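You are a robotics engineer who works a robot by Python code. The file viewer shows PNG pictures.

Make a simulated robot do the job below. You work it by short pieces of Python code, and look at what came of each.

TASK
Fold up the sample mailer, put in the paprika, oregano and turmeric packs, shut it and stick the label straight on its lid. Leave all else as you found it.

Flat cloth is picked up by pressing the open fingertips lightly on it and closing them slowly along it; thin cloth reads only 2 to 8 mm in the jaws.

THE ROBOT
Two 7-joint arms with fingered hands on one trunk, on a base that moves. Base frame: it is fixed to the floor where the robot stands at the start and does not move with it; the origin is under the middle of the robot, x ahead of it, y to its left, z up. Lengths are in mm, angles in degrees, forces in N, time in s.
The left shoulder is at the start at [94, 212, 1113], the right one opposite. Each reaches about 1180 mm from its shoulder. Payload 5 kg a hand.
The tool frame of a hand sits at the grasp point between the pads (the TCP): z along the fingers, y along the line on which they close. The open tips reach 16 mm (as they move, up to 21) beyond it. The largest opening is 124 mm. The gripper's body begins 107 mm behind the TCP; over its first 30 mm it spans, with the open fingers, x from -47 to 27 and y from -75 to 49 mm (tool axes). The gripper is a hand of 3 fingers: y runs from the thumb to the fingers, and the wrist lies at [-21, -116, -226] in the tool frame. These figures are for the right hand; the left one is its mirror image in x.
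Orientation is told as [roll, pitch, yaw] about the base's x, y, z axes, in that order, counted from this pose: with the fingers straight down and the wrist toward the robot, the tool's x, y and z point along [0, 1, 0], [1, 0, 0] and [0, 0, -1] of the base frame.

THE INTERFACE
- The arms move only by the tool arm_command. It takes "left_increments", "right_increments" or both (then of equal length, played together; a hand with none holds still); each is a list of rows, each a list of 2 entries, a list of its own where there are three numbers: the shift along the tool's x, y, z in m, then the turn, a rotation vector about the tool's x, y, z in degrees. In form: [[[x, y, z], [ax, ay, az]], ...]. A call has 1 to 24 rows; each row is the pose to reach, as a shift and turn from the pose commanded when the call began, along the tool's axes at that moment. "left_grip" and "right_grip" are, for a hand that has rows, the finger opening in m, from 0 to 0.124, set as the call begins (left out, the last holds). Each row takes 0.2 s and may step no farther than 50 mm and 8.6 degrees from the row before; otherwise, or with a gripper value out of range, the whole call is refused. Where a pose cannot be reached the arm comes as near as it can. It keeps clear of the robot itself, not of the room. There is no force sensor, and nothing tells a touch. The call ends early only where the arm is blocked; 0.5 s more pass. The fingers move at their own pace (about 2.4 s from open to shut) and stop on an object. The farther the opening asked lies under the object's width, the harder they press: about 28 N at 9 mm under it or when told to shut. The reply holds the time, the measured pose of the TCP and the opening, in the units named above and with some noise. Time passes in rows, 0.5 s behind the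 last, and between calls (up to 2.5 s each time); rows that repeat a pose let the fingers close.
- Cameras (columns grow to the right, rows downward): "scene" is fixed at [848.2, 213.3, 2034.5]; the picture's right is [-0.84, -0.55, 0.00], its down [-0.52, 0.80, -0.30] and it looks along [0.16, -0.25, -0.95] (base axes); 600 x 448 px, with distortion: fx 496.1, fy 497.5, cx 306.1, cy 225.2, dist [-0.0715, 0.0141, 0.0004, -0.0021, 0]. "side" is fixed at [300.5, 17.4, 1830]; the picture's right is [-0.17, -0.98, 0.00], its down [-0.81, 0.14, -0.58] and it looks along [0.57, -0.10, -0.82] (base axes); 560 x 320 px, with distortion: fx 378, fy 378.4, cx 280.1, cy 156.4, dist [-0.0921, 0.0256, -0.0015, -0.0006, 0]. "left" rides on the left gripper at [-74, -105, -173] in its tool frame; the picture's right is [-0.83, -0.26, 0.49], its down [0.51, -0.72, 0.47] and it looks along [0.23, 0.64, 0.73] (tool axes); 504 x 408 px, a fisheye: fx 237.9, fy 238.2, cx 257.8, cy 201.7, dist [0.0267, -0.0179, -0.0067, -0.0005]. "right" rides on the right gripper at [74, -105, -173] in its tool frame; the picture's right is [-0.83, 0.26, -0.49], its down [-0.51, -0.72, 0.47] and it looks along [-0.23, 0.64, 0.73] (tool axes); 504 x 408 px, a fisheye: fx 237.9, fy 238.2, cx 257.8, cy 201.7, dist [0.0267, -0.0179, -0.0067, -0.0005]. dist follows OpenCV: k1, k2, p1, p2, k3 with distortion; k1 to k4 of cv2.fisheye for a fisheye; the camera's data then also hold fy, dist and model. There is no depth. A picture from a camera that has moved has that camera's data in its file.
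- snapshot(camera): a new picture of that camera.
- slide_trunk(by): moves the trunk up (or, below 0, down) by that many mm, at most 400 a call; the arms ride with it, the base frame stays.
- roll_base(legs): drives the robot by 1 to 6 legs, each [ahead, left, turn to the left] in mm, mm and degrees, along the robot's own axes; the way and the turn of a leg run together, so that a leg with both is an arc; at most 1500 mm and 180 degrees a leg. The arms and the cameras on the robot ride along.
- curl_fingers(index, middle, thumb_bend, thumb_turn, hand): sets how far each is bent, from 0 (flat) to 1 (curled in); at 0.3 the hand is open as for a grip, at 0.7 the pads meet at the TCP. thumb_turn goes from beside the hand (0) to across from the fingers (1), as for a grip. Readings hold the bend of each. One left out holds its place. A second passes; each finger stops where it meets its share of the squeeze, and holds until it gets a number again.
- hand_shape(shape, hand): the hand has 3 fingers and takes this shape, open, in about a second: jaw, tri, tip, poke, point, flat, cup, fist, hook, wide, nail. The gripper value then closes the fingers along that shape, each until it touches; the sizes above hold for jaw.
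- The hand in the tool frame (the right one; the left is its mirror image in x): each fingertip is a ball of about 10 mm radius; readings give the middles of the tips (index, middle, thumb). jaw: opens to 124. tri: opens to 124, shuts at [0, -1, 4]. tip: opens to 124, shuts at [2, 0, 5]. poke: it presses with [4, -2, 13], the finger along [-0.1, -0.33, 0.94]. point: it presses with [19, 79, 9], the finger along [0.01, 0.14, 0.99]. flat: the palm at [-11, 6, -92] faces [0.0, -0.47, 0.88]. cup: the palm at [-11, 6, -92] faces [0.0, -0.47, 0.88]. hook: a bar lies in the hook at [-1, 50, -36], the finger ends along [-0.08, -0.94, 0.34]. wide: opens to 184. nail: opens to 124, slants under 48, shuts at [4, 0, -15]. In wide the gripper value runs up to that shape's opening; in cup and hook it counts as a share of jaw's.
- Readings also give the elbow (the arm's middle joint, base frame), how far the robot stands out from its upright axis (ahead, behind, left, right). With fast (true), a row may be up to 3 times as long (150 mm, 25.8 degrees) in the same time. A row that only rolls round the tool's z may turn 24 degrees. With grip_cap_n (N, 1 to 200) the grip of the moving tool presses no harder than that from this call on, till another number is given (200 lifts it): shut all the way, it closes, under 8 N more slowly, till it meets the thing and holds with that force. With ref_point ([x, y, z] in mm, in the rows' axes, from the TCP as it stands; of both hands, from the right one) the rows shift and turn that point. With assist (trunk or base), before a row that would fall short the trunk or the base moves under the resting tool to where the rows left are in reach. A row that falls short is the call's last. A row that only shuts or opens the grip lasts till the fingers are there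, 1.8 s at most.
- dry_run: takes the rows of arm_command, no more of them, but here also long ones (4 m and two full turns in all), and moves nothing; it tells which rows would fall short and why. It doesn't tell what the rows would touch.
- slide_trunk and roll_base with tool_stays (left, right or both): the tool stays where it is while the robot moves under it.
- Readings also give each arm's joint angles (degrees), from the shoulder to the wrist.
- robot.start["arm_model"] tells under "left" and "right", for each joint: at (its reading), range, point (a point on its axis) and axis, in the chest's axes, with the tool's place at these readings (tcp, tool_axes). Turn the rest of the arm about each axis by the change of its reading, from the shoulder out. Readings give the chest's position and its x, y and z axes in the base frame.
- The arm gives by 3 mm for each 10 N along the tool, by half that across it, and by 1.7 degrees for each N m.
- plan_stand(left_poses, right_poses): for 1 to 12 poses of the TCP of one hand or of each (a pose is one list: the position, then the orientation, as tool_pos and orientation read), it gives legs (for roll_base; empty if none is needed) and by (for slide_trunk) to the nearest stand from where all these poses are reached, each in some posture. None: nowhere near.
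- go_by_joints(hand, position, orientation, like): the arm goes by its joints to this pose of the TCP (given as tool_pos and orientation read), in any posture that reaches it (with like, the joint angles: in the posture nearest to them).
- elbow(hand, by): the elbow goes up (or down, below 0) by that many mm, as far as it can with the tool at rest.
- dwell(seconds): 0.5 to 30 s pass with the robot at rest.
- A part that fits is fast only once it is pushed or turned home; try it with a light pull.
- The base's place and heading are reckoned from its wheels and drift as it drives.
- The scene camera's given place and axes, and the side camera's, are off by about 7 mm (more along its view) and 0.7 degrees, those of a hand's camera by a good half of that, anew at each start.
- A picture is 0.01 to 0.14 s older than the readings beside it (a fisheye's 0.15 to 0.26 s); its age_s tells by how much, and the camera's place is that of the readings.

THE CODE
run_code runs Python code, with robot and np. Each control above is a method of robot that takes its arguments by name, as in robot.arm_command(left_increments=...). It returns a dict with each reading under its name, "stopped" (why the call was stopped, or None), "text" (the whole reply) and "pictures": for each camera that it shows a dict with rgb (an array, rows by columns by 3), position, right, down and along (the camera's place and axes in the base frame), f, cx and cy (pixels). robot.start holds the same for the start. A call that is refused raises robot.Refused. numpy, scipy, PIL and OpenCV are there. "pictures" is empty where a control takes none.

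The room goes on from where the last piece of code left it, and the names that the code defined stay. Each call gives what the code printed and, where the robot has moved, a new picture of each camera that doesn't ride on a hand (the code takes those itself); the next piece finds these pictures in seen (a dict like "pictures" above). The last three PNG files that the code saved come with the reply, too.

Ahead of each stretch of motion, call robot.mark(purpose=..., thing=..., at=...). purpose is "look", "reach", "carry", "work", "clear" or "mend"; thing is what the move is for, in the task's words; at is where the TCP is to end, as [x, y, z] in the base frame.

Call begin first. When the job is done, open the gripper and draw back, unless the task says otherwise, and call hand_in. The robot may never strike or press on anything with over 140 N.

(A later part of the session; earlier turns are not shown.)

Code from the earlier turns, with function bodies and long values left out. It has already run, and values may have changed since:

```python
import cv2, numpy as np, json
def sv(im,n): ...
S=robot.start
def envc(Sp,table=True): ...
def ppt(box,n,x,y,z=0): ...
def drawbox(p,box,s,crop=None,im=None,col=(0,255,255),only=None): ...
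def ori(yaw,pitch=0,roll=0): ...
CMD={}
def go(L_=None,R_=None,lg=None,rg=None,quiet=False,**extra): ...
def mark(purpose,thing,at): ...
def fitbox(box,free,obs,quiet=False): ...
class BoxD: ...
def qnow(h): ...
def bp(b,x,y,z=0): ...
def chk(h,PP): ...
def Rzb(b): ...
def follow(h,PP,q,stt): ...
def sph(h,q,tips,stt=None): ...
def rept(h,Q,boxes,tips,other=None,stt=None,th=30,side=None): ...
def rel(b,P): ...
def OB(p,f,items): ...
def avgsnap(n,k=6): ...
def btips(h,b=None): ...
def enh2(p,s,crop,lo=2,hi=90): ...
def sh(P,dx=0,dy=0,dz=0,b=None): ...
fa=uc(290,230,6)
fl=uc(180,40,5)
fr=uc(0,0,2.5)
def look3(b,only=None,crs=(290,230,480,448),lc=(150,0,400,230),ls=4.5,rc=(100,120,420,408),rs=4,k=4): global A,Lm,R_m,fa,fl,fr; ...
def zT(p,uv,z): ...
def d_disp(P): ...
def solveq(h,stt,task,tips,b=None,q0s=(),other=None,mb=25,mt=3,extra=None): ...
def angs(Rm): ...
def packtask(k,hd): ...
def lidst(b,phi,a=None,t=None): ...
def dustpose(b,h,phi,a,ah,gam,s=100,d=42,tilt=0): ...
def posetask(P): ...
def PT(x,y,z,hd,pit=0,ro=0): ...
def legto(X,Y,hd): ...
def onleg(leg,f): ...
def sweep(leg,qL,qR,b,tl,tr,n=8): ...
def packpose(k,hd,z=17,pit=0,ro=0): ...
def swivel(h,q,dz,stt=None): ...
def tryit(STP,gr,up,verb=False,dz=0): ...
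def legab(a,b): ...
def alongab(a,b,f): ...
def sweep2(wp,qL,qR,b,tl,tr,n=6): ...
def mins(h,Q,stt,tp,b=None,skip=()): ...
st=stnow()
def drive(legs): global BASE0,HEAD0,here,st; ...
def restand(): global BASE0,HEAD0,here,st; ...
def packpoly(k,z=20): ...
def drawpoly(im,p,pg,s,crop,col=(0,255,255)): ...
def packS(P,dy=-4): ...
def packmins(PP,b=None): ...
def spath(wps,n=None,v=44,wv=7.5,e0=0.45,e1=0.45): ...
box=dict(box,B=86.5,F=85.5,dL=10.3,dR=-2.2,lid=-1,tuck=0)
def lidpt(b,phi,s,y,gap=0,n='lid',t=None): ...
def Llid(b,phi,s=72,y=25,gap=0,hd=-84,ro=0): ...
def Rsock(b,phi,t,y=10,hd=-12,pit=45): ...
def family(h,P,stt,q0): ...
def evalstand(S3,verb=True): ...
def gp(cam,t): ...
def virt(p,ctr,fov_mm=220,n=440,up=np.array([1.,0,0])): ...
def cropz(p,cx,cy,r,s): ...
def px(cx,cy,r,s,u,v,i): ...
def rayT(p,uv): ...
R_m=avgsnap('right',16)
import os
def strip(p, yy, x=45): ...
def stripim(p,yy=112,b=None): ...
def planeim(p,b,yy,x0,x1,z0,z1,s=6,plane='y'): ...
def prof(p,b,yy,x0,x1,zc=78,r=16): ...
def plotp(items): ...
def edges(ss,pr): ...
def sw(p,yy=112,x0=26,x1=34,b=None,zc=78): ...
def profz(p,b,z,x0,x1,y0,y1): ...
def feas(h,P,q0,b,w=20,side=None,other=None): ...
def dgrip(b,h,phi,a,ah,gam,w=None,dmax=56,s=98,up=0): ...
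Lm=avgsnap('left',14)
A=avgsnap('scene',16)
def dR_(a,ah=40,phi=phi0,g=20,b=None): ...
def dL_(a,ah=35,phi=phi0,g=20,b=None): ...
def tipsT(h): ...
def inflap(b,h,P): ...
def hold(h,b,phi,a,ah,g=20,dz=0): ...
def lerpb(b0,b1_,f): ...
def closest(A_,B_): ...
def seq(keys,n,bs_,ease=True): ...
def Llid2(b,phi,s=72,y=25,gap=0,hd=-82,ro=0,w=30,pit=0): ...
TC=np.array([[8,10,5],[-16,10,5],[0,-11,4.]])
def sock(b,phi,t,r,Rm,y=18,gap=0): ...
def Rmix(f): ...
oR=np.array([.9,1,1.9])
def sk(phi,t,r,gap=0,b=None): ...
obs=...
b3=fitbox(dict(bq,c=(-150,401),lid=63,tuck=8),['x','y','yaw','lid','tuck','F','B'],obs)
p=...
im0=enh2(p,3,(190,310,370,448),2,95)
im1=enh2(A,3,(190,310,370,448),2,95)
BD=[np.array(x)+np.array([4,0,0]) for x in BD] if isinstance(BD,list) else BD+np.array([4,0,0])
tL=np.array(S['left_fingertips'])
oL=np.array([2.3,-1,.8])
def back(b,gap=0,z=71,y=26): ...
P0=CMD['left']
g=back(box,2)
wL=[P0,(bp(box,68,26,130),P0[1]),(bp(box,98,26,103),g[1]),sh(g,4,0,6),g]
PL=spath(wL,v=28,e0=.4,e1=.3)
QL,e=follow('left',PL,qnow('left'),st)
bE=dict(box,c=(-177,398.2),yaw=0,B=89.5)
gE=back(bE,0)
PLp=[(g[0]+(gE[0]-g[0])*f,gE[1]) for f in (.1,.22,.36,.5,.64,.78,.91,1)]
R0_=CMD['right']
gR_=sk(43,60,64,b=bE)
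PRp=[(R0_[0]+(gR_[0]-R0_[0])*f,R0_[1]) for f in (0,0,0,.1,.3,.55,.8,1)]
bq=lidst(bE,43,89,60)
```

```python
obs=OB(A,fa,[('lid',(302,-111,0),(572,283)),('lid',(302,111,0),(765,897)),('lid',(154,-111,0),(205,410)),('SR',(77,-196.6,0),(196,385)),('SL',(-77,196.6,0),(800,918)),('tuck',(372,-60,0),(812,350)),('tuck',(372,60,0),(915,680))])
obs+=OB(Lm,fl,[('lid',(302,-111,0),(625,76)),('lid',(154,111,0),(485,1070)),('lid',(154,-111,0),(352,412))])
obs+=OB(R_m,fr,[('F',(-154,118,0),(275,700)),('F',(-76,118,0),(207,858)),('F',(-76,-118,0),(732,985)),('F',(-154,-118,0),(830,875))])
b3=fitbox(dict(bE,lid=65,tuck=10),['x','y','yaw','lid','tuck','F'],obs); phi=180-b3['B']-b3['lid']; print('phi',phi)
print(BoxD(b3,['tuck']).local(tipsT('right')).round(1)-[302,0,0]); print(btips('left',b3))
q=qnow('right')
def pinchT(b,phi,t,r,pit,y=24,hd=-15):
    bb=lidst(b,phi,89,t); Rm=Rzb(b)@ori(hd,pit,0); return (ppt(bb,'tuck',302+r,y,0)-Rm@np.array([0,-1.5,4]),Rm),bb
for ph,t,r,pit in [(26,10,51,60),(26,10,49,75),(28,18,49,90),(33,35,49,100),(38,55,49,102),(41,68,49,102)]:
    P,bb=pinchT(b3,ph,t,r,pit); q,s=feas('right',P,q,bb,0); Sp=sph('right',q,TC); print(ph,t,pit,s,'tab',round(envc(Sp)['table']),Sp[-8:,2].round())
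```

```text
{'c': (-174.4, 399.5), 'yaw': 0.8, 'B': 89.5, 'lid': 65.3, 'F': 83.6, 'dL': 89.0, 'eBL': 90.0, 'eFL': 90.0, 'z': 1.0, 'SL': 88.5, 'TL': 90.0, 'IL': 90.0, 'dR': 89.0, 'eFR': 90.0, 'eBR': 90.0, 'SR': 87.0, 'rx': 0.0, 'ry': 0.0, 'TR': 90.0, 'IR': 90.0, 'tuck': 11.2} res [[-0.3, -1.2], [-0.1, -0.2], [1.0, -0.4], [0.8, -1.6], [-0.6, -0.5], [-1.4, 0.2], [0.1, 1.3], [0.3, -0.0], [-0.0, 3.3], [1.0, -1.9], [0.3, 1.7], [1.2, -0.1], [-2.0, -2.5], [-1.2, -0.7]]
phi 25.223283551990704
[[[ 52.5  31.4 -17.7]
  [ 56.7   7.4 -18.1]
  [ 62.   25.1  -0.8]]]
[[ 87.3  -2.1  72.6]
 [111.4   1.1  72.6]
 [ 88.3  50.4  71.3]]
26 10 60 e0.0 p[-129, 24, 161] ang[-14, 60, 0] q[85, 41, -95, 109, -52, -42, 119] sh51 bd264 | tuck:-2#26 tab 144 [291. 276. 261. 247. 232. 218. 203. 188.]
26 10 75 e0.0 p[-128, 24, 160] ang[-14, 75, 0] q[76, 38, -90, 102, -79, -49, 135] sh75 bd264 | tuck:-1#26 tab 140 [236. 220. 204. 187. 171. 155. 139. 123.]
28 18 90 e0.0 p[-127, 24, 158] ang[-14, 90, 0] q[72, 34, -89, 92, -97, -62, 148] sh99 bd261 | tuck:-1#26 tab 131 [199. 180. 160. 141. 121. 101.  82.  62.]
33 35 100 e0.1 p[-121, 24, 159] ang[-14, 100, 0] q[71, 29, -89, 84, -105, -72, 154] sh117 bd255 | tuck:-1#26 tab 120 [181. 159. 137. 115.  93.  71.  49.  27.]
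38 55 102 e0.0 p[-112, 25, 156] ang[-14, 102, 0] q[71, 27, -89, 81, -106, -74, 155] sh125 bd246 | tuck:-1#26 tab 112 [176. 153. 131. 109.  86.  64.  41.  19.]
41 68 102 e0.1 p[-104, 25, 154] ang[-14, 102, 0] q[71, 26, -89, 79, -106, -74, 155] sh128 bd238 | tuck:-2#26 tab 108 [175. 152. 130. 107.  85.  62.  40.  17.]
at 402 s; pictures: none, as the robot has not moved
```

```python
obs+=OB(R_m,fr,[('lid',(302,111,0),(378,491))])
b3=fitbox(dict(b3),['x','y','yaw','lid','tuck','F'],obs); print(180-b3['B']-b3['lid'])
ims=[]
for ph,t in ((25.2,11),(27,6)):
    bb=lidst(b3,ph,89,t); im=enh2(R_m,5,(120,180,350,330),2,90); drawbox(R_m,bb,5,(120,180,350,330),im=im,only=['lid','tuck','dL','dR']); ims.append(im)
sv(np.vstack(ims),'a.png')
p=avgsnap('side',12); ims=[]
for ph,t in ((25.2,11),(27,6)):
    bb=lidst(b3,ph,89,t); im=enh2(p,7,(175,135,300,250),2,92); drawbox(p,bb,7,(175,135,300,250),im=im,only=['lid','tuck','dL','F','SL']); ims.append(im)
sv(np.hstack(ims),'b.png')
```

```text
{'c': (-174.5, 400.0), 'yaw': 0.7, 'B': 89.5, 'lid': 64.9, 'F': 83.7, 'dL': 89.0, 'eBL': 90.0, 'eFL': 90.0, 'z': 1.0, 'SL': 88.5, 'TL': 90.0, 'IL': 90.0, 'dR': 89.0, 'eFR': 90.0, 'eBR': 90.0, 'SR': 87.0, 'rx': 0.0, 'ry': 0.0, 'TR': 90.0, 'IR': 90.0, 'tuck': 10.5} res [[-0.3, -1.0], [-0.2, 0.2], [1.1, -0.2], [0.9, -1.4], [-0.5, -0.2], [-1.4, 0.4], [0.1, 1.7], [-0.0, -0.6], [-0.0, 4.0], [1.2, -1.8], [-0.3, 1.3], [0.6, -0.4], [-2.3, -2.4], [-1.5, -0.7], [1.6, 3.6]]
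25.63797040995867
at 402 s; pictures: a.png, b.png
```

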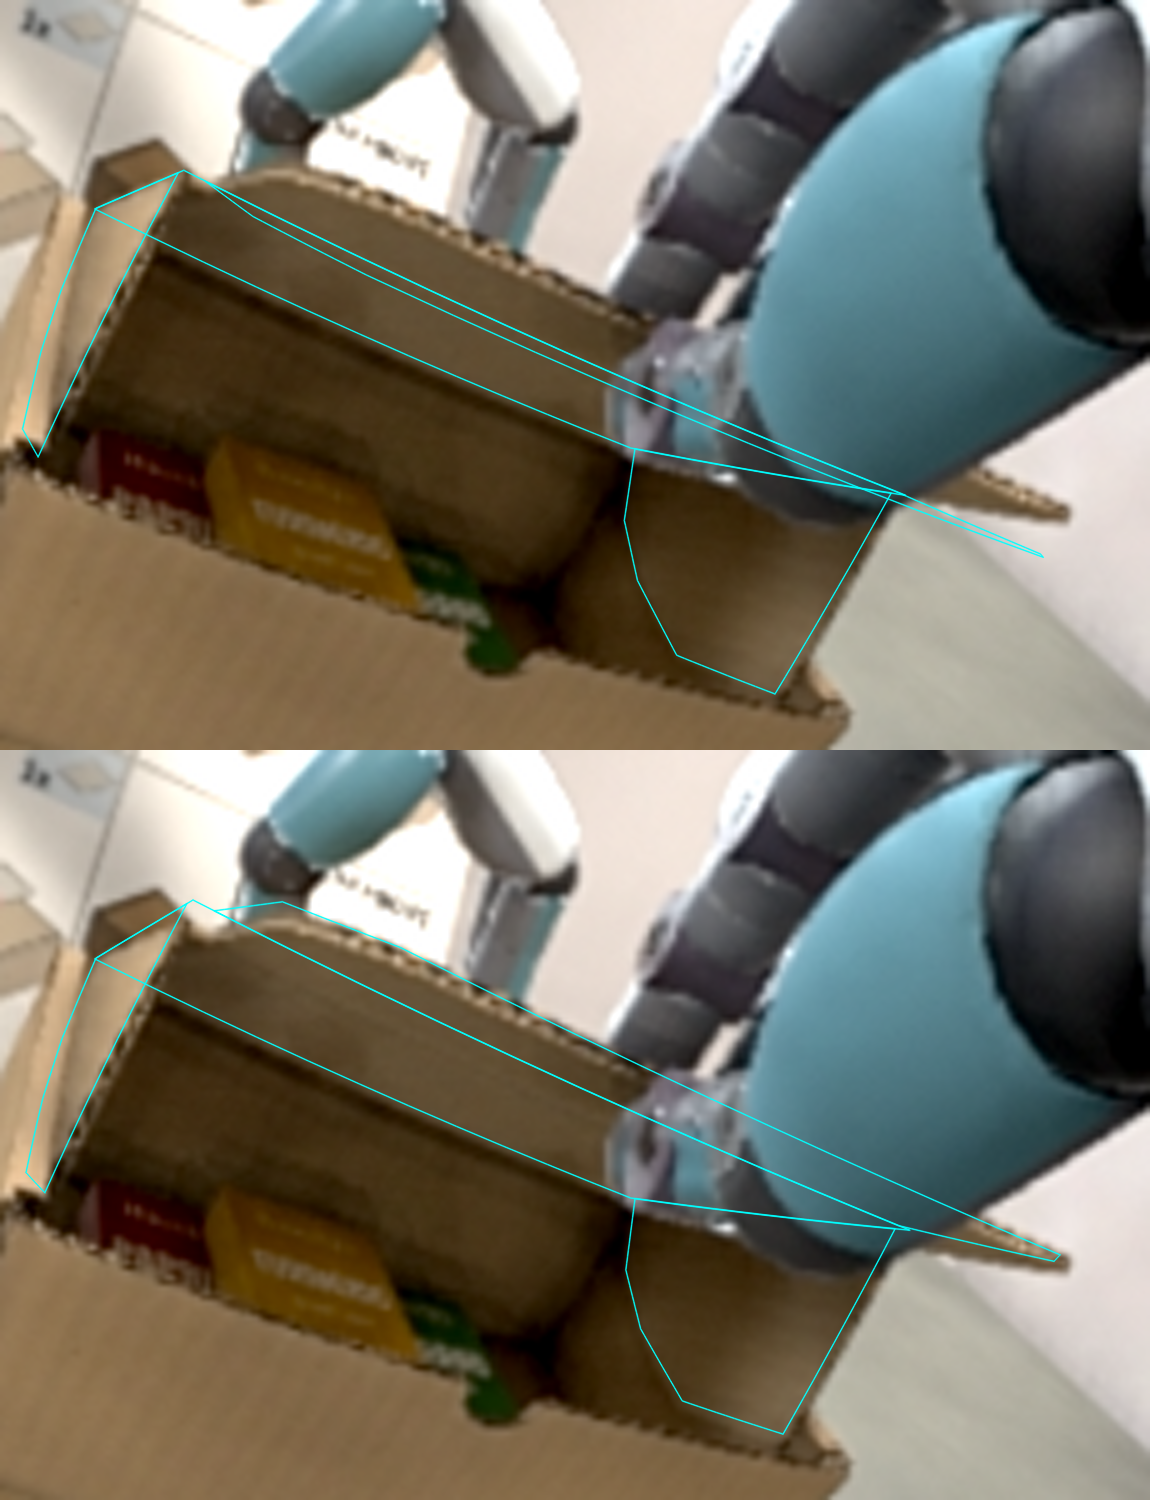

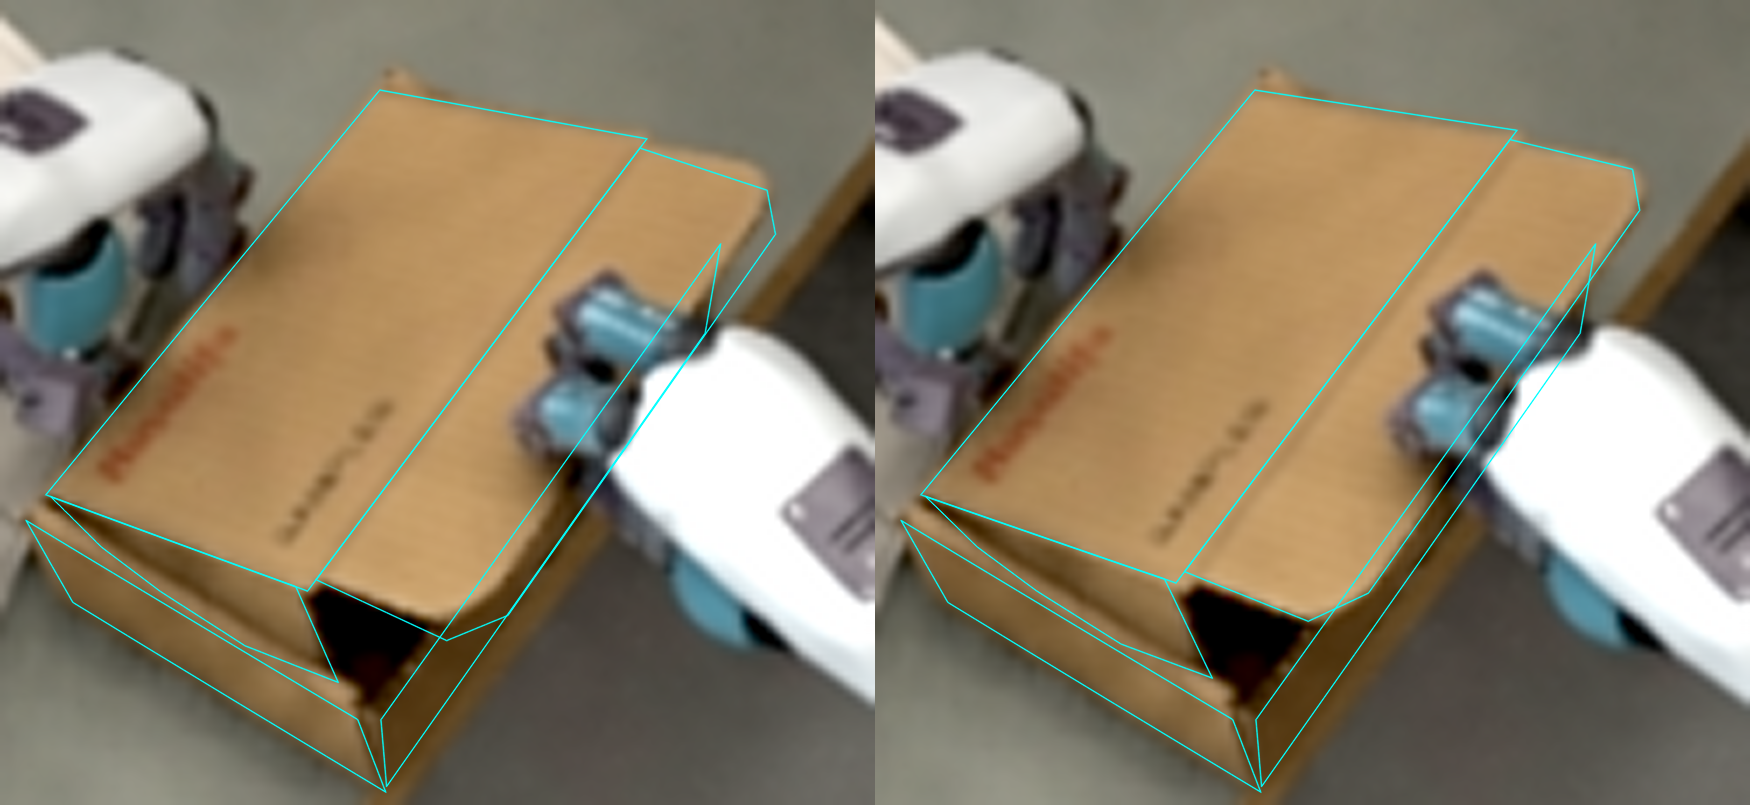

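```python
box.update(c=(-174.6,399.8),yaw=.7,B=89.5,F=84); box.update(lidst(box,25.2,89,2))
print(BoxD(box,['tuck']).local(tipsT('right')).round(1)-[302,0,0])
def pk(ph,t,r,pit,dx=0): P,_=pinchT(box,ph,t,r,pit); return (P[0]+oR*[1,1,.6]+[dx,0,0],P[1])
PR=[pk(25.2,2,r,pit) for r,pit in [(57,51),(54,57),(50,63),(47,68)]]
print(chk('right',PR),(PR[0][0]-CMD['right'][0]).round(1))
mark('work','front flap of the mailer lid',pk(36,50,47,102)[0])
r=go(None,PR,rg=9); print(BoxD(box,['tuck']).local(tipsT('right')).round(1)-[302,0,0])
PR=[pk(25.2,2,47,68)]*2+[pk(*k) for k in [(25.2,2,47,72,0),(25.3,2,47,79,0),(25.5,3,47,86,.5),(26,6,47,93,1),(28,14,47,99,2),(31,26,47,102,3),(34,38,47,103,3),(36,47,47,103,2.5),(37,52,47,103,2)]]
print(chk('right',PR))
r=go(None,PR,rg=0,grip_cap_n=200)
bq=lidst(box,37,89,52); print(BoxD(bq,['tuck']).local(tipsT('right')).round(1)-[302,0,0])
look3(bq,only=['base','F','B','SL','SR','lid','dL','dR','tuck'],crs=(270,220,470,428),lc=(140,20,480,400),ls=3.3,rc=(40,0,400,348),rs=3.3,k=6)
```

```text
[[[54.5 30.9 -9.2]
  [58.7  6.9 -8.9]
  [61.2 24.6  9. ]]]
(4, np.float64(6.0)) [-1.6  0.9 -0. ]
t 403.7 stopped: None base [-14.4, -46.7, -0.7]
left T [-84.9 424.5  74.3] [ -0.3  -1.8 -82.4] w 31.2 wide q [ 104   42 -101   76   88  -36    1] elb [-164.  964.  411.]
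right T [-278.6  422.   164.8] [  0.  -67.8 -14.3] w 8.8 jaw q [ 82  40 -94 106 -66 -46 128] elb [-936.  336.  266.]
  left meas-cmd [-1.8  1.6 -2. ] [ 0.2  0.3 -0.4] tips [[-9, 24, 5], [16, 24, 5], [0, -25, 2]]
  right meas-cmd [-1.1 -2.4  0.2] [0.  0.2 0. ] tips [[9, 13, 6], [-16, 14, 5], [0, -17, 4]]
[[[ 44.4  29.7 -16.6]
  [ 51.1   5.8 -15.3]
  [ 47.6  24.4  14.1]]]
(4, np.float64(7.0))
t 406.6 stopped: None base [-14.3, -46.7, -0.6]
left T [-81.4 424.7  71.8] [  0.   -1.5 -82.2] w 29.6 wide q [ 104   42 -101   76   88  -36    1] elb [-164.  964.  411.]
right T [-268.3  424.4  155.5] [-179.3  -77.   165.3] w 0.2 jaw q [  73   26  -94   80 -104  -78  155] elb [-853.  391.  191.]
  left meas-cmd [ 1.7  1.8 -4.5] [ 0.5  0.1 -0.2] tips [[-8, 24, 6], [15, 25, 5], [1, -25, 3]]
  right meas-cmd [-5.3 -0.4 -2.1] [-0.2  0.   0.3] tips [[7, 10, 4], [-16, 11, 6], [0, -6, 2]]
[[[ 46.9  32.  -10.5]
  [ 50.6   9.9 -13. ]
  [ 51.2  24.8   4.8]]]
at 407 s; pictures: scene, side, a.png, b.png, c.png
```

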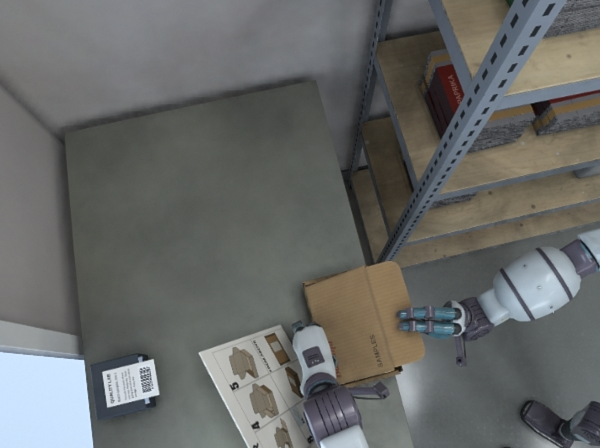

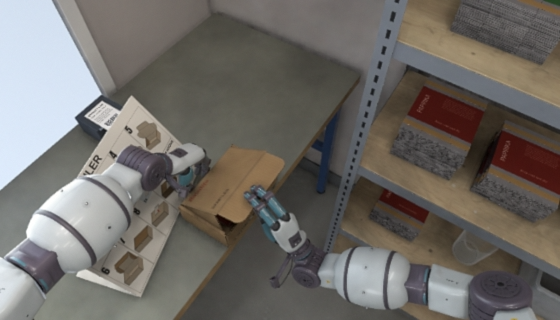

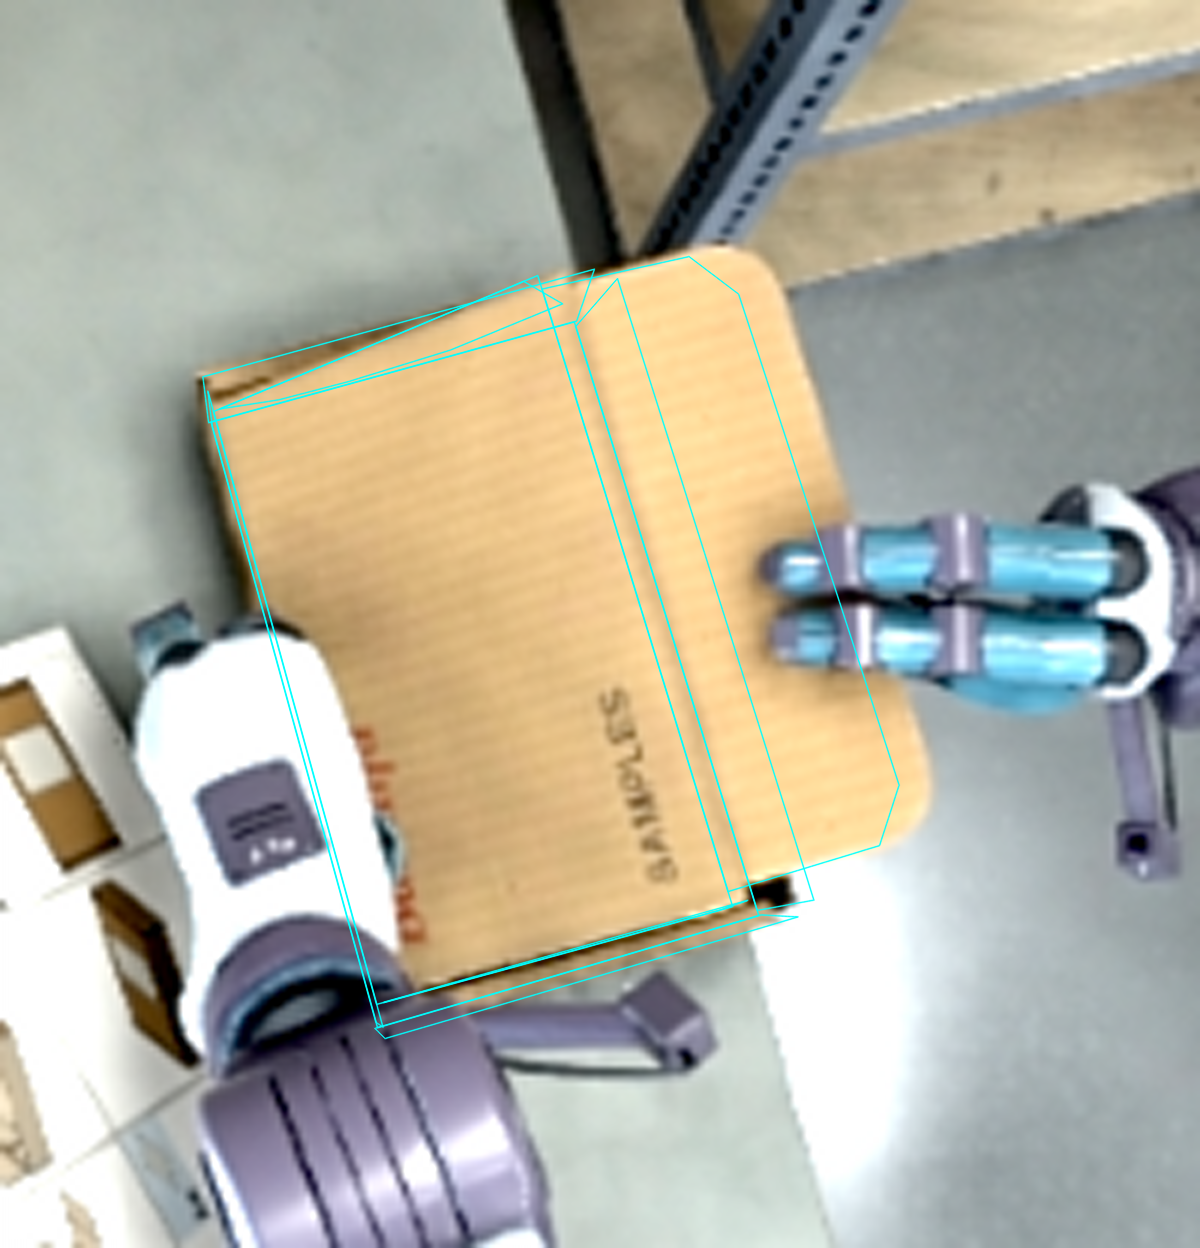

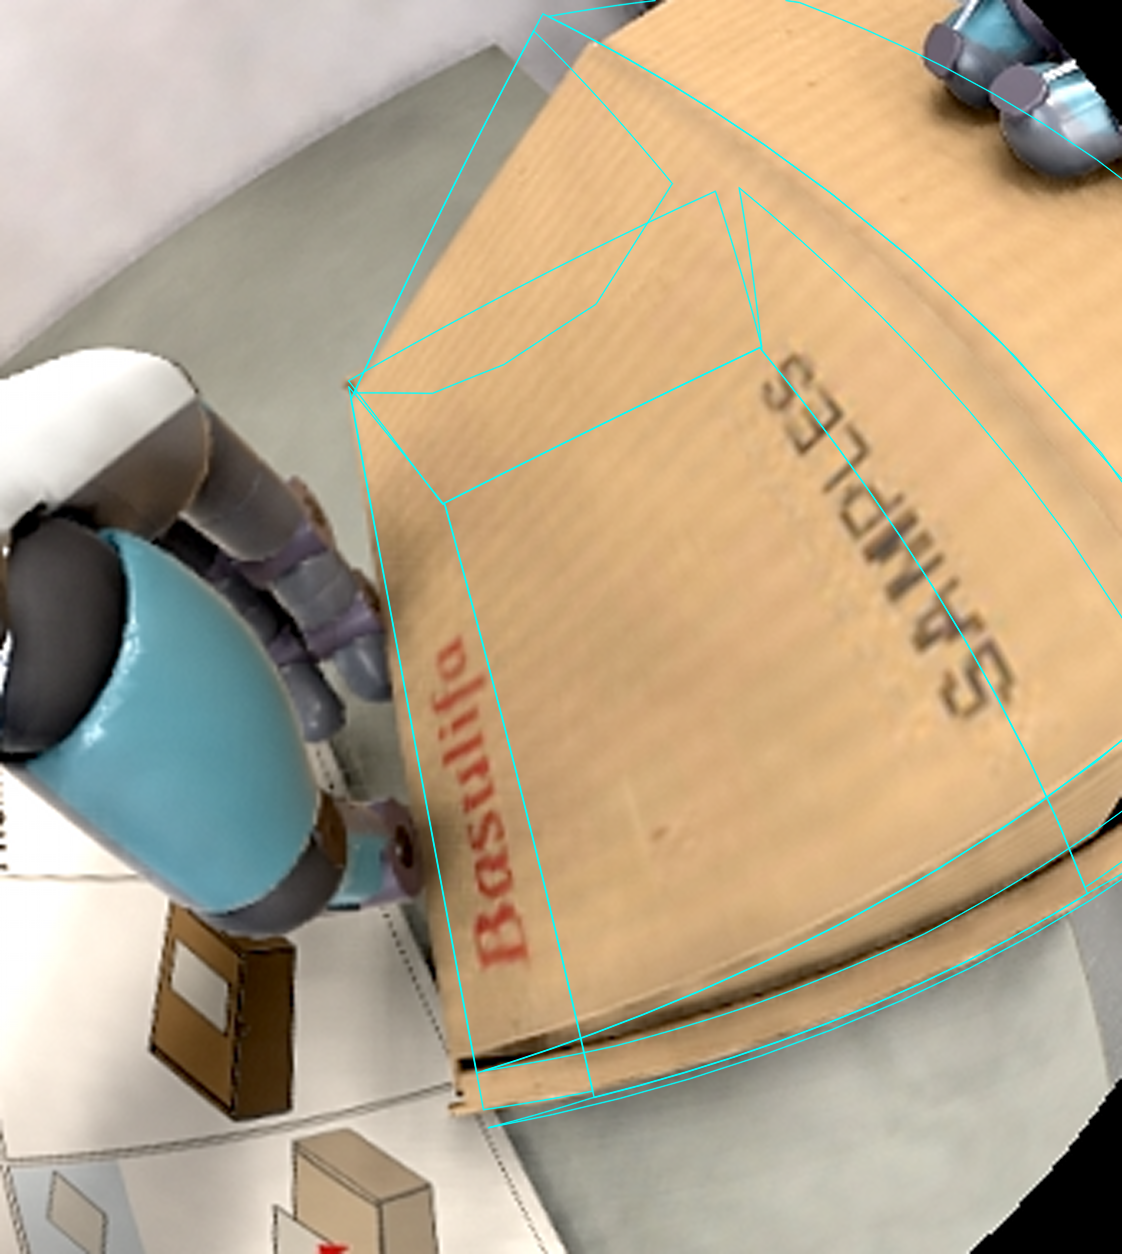

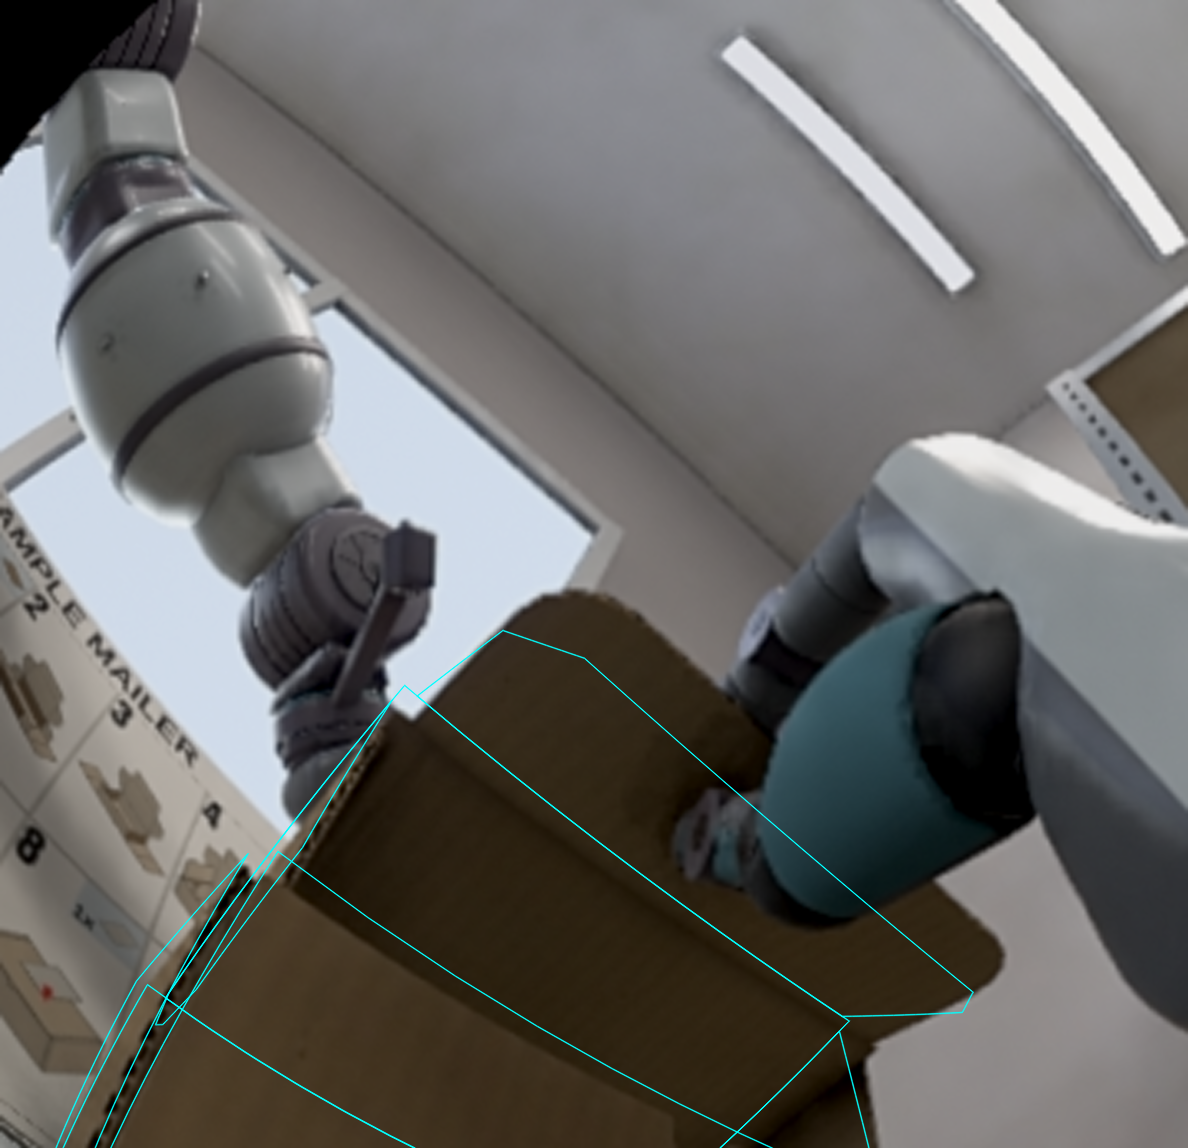

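```python
p=avgsnap('side',12); R_m=avgsnap('right',10)
obs=OB(A,fa,[('lid',(302,-111,0),(568,280)),('lid',(302,111,0),(752,898)),('lid',(154,-111,0),(205,405)),('SR',(77,-196.6,0),(197,377))])
obs+=OB(Lm,fl,[('lid',(302,-111,0),(590,43)),('lid',(154,111,0),(458,1052)),('lid',(154,-111,0),(352,400))])
obs+=OB(R_m,fr,[('lid',(302,111,0),(392,708)),('lid',(302,-111,0),(880,1045)),('F',(-154,118,0),(252,868))])
b3=fitbox(dict(bq,lid=60,tuck=25),['x','y','yaw','lid','F'],obs); phi=180-b3['B']-b3['lid']; print(phi)
ims=[];ims2=[]
for t in (18,28):
    bb=dict(b3,tuck=t); im=enh2(R_m,4,(110,160,360,348),2,80); drawbox(R_m,bb,4,(110,160,360,348),im=im,only=['lid','tuck','dL','dR','F']); ims.append(im)
    im=enh2(p,7,(175,135,300,250),2,92); drawbox(p,bb,7,(175,135,300,250),im=im,only=['lid','tuck','dL','F','SL']); ims2.append(im)
    print(t,BoxD(bb,['tuck']).local(tipsT('right')).round(1)-[302,0,0])
sv(np.hstack(ims),'a.png'); sv(np.hstack(ims2),'b.png')
```

```text
{'c': (-173.0, 398.6), 'yaw': -0.3, 'B': 89.5, 'lid': 60.7, 'F': 92.1, 'dL': 89.0, 'eBL': 90.0, 'eFL': 90.0, 'z': 1.0, 'SL': 88.5, 'TL': 90.0, 'IL': 90.0, 'dR': 89.0, 'eFR': 90.0, 'eBR': 90.0, 'SR': 87.0, 'rx': 0.0, 'ry': 0.0, 'TR': 90.0, 'IR': 90.0, 'tuck': 25.0} res [[-1.3, -1.2], [-1.3, 0.8], [1.0, -0.6], [0.8, -1.3], [0.8, -0.4], [0.3, 4.9], [-0.6, -2.3], [-0.9, -0.5], [-3.2, 1.0], [1.1, 0.9]]
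29.810354183101758
18 [[[41.9 31.7 -5. ]
  [46.   9.4 -5.7]
  [38.7 24.4 10.5]]]
28 [[[ 40.4  31.7 -12.2]
  [ 44.3   9.4 -13.6]
  [ 39.9  24.4   3.6]]]
at 407 s; pictures: a.png, b.png
```

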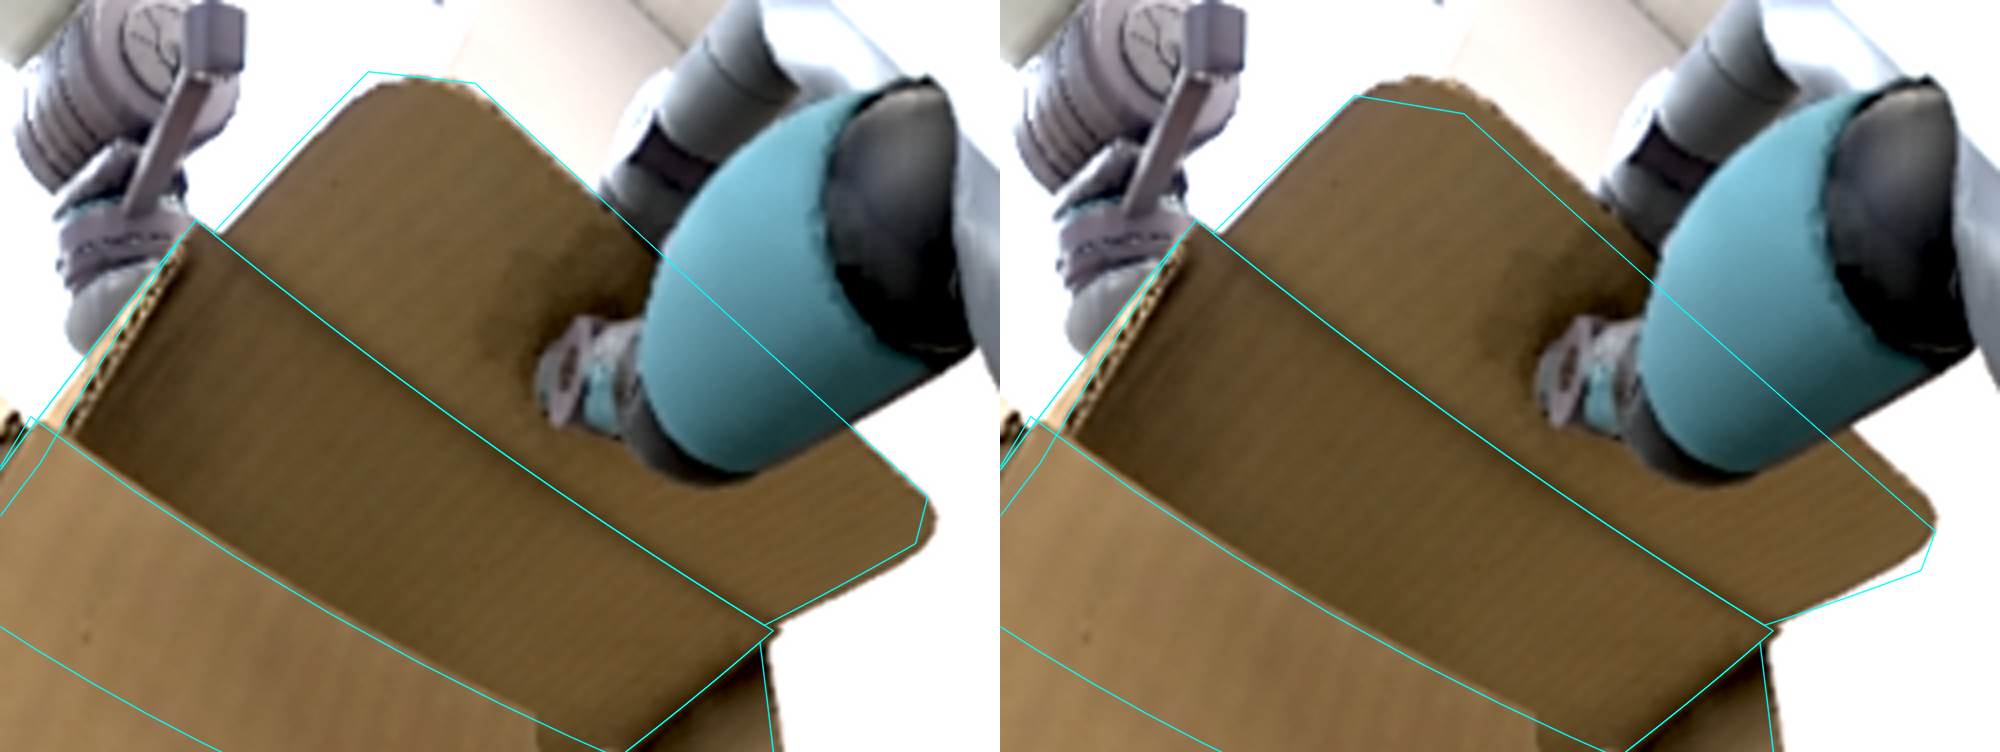

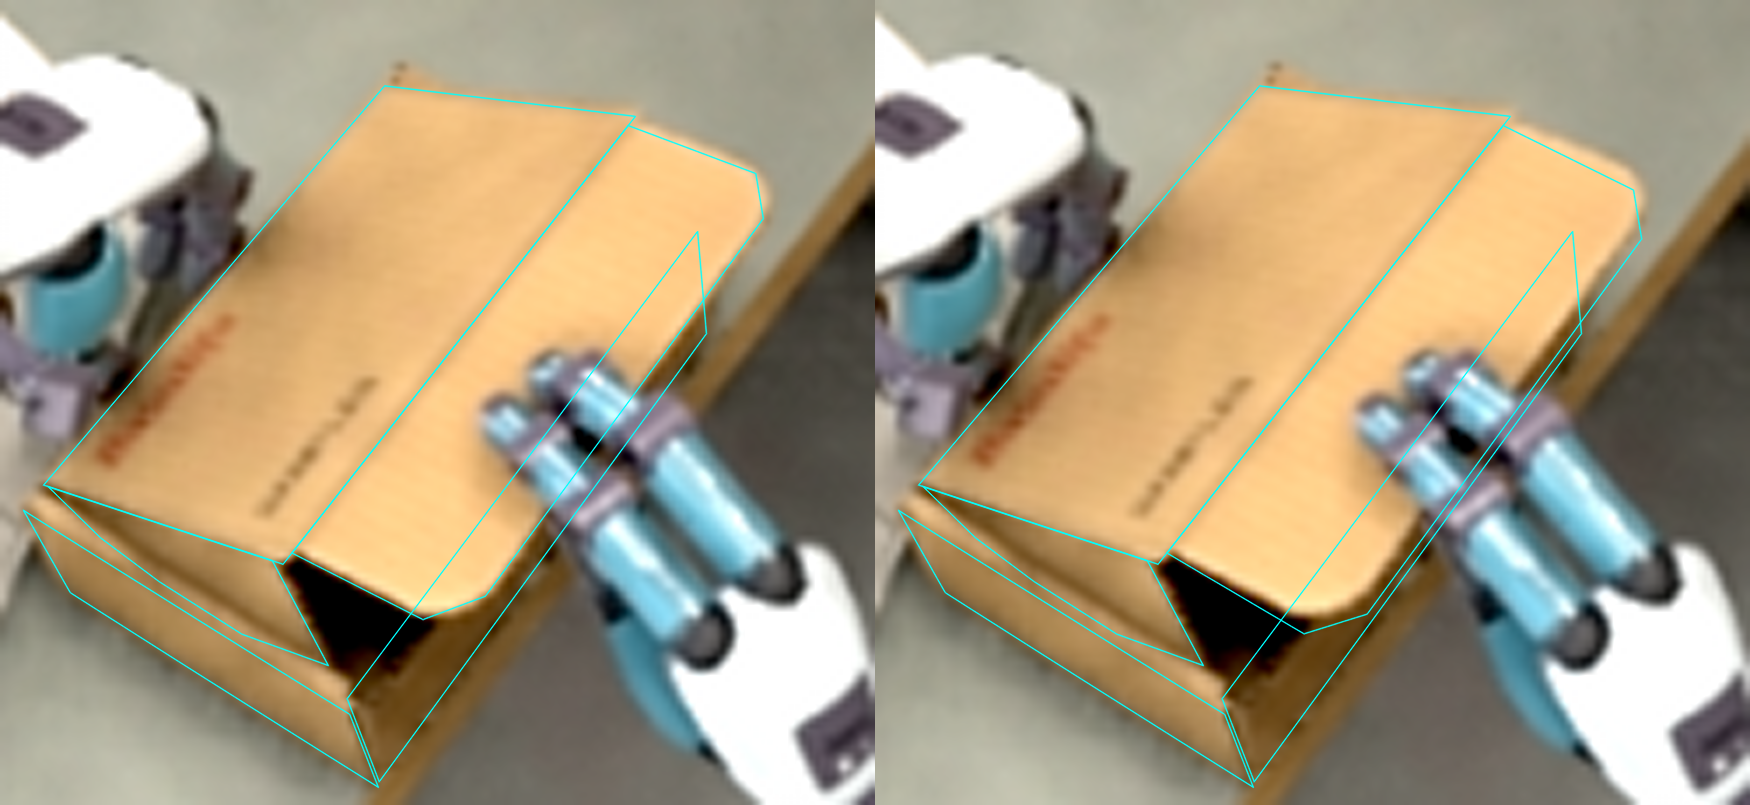

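```python
box.update(c=(-173.5,399),yaw=0)
cur=pk(30,20,41,103); print((CMD['right'][0]-cur[0]).round(1))
PR=[pk(*k) for k in [(32,25,41,106,6),(34,34,41,109,6),(36,44,41,111,5),(38,54,41,112,4),(40,63,41,112,3),(41.3,70,41,112,2.5),(42,74,41,112,2)]]
print(chk('right',PR),[ (p[0]-CMD['right'][0]).round().tolist() for p in PR])
QR,e=follow('right',PR,qnow('right'),st); print(e); rept('right',QR[-1:],lidst(box,42,89,74),TC)
r=go(None,PR)
bq=lidst(box,42,89,74); print(BoxD(bq,['tuck']).local(tipsT('right')).round(1)-[302,0,0])
look3(bq,only=['base','F','B','SL','SR','lid','dL','dR','tuck'],crs=(270,220,470,428),lc=(140,0,480,400),ls=3,rc=(40,60,400,408),rs=3.3,k=6)
p=avgsnap('side',10); im=enh2(p,8,(165,125,300,255),2,92); drawbox(p,bq,8,(165,125,300,255),im=im,only=['lid','tuck','dL','F','SL']); os.remove('a.png'); sv(im,'a.png')
```

```text
[ 5.6 -0.3 -4.2]
(7, np.float64(3.1)) [[3.0, 0.0, 6.0], [5.0, 0.0, 5.0], [8.0, 0.0, 4.0], [11.0, 0.0, 2.0], [15.0, 0.0, 2.0], [18.0, 0.0, 0.0], [20.0, 0.0, -0.0]]
0.23791303879409476
0 [-69, 26, 157] [72, 19, -92, 68, -108, -87, 159]  | F:20#22 lid:24#13 tuck:-1#13
t 408.4 stopped: None base [-14.3, -46.7, -0.6]
left T [-83.3 423.8  72.9] [  0.   -1.7 -82.4] w 30.4 wide q [ 104   42 -101   76   89  -36    1] elb [-170.  965.  409.]
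right T [-247.4  424.2  157.8] [-179.3  -67.3  164.7] w 0.2 jaw q [  72   19  -92   68 -109  -87  160] elb [-802.  422.  173.]
  left meas-cmd [-0.2  0.9 -3.4] [ 0.3  0.  -0.4] tips [[-9, 24, 5], [15, 25, 5], [1, -26, 3]]
  right meas-cmd [-4.6 -0.9  0.5] [-0.4 -0.6  0.4] tips [[7, 10, 4], [-16, 8, 4], [1, -7, 3]]
[[[ 37.7  32.  -12.3]
  [ 43.2   9.9 -14.2]
  [ 43.1  24.5   3.2]]]
at 408 s; pictures: scene, side, b.png, c.png, a.png
```

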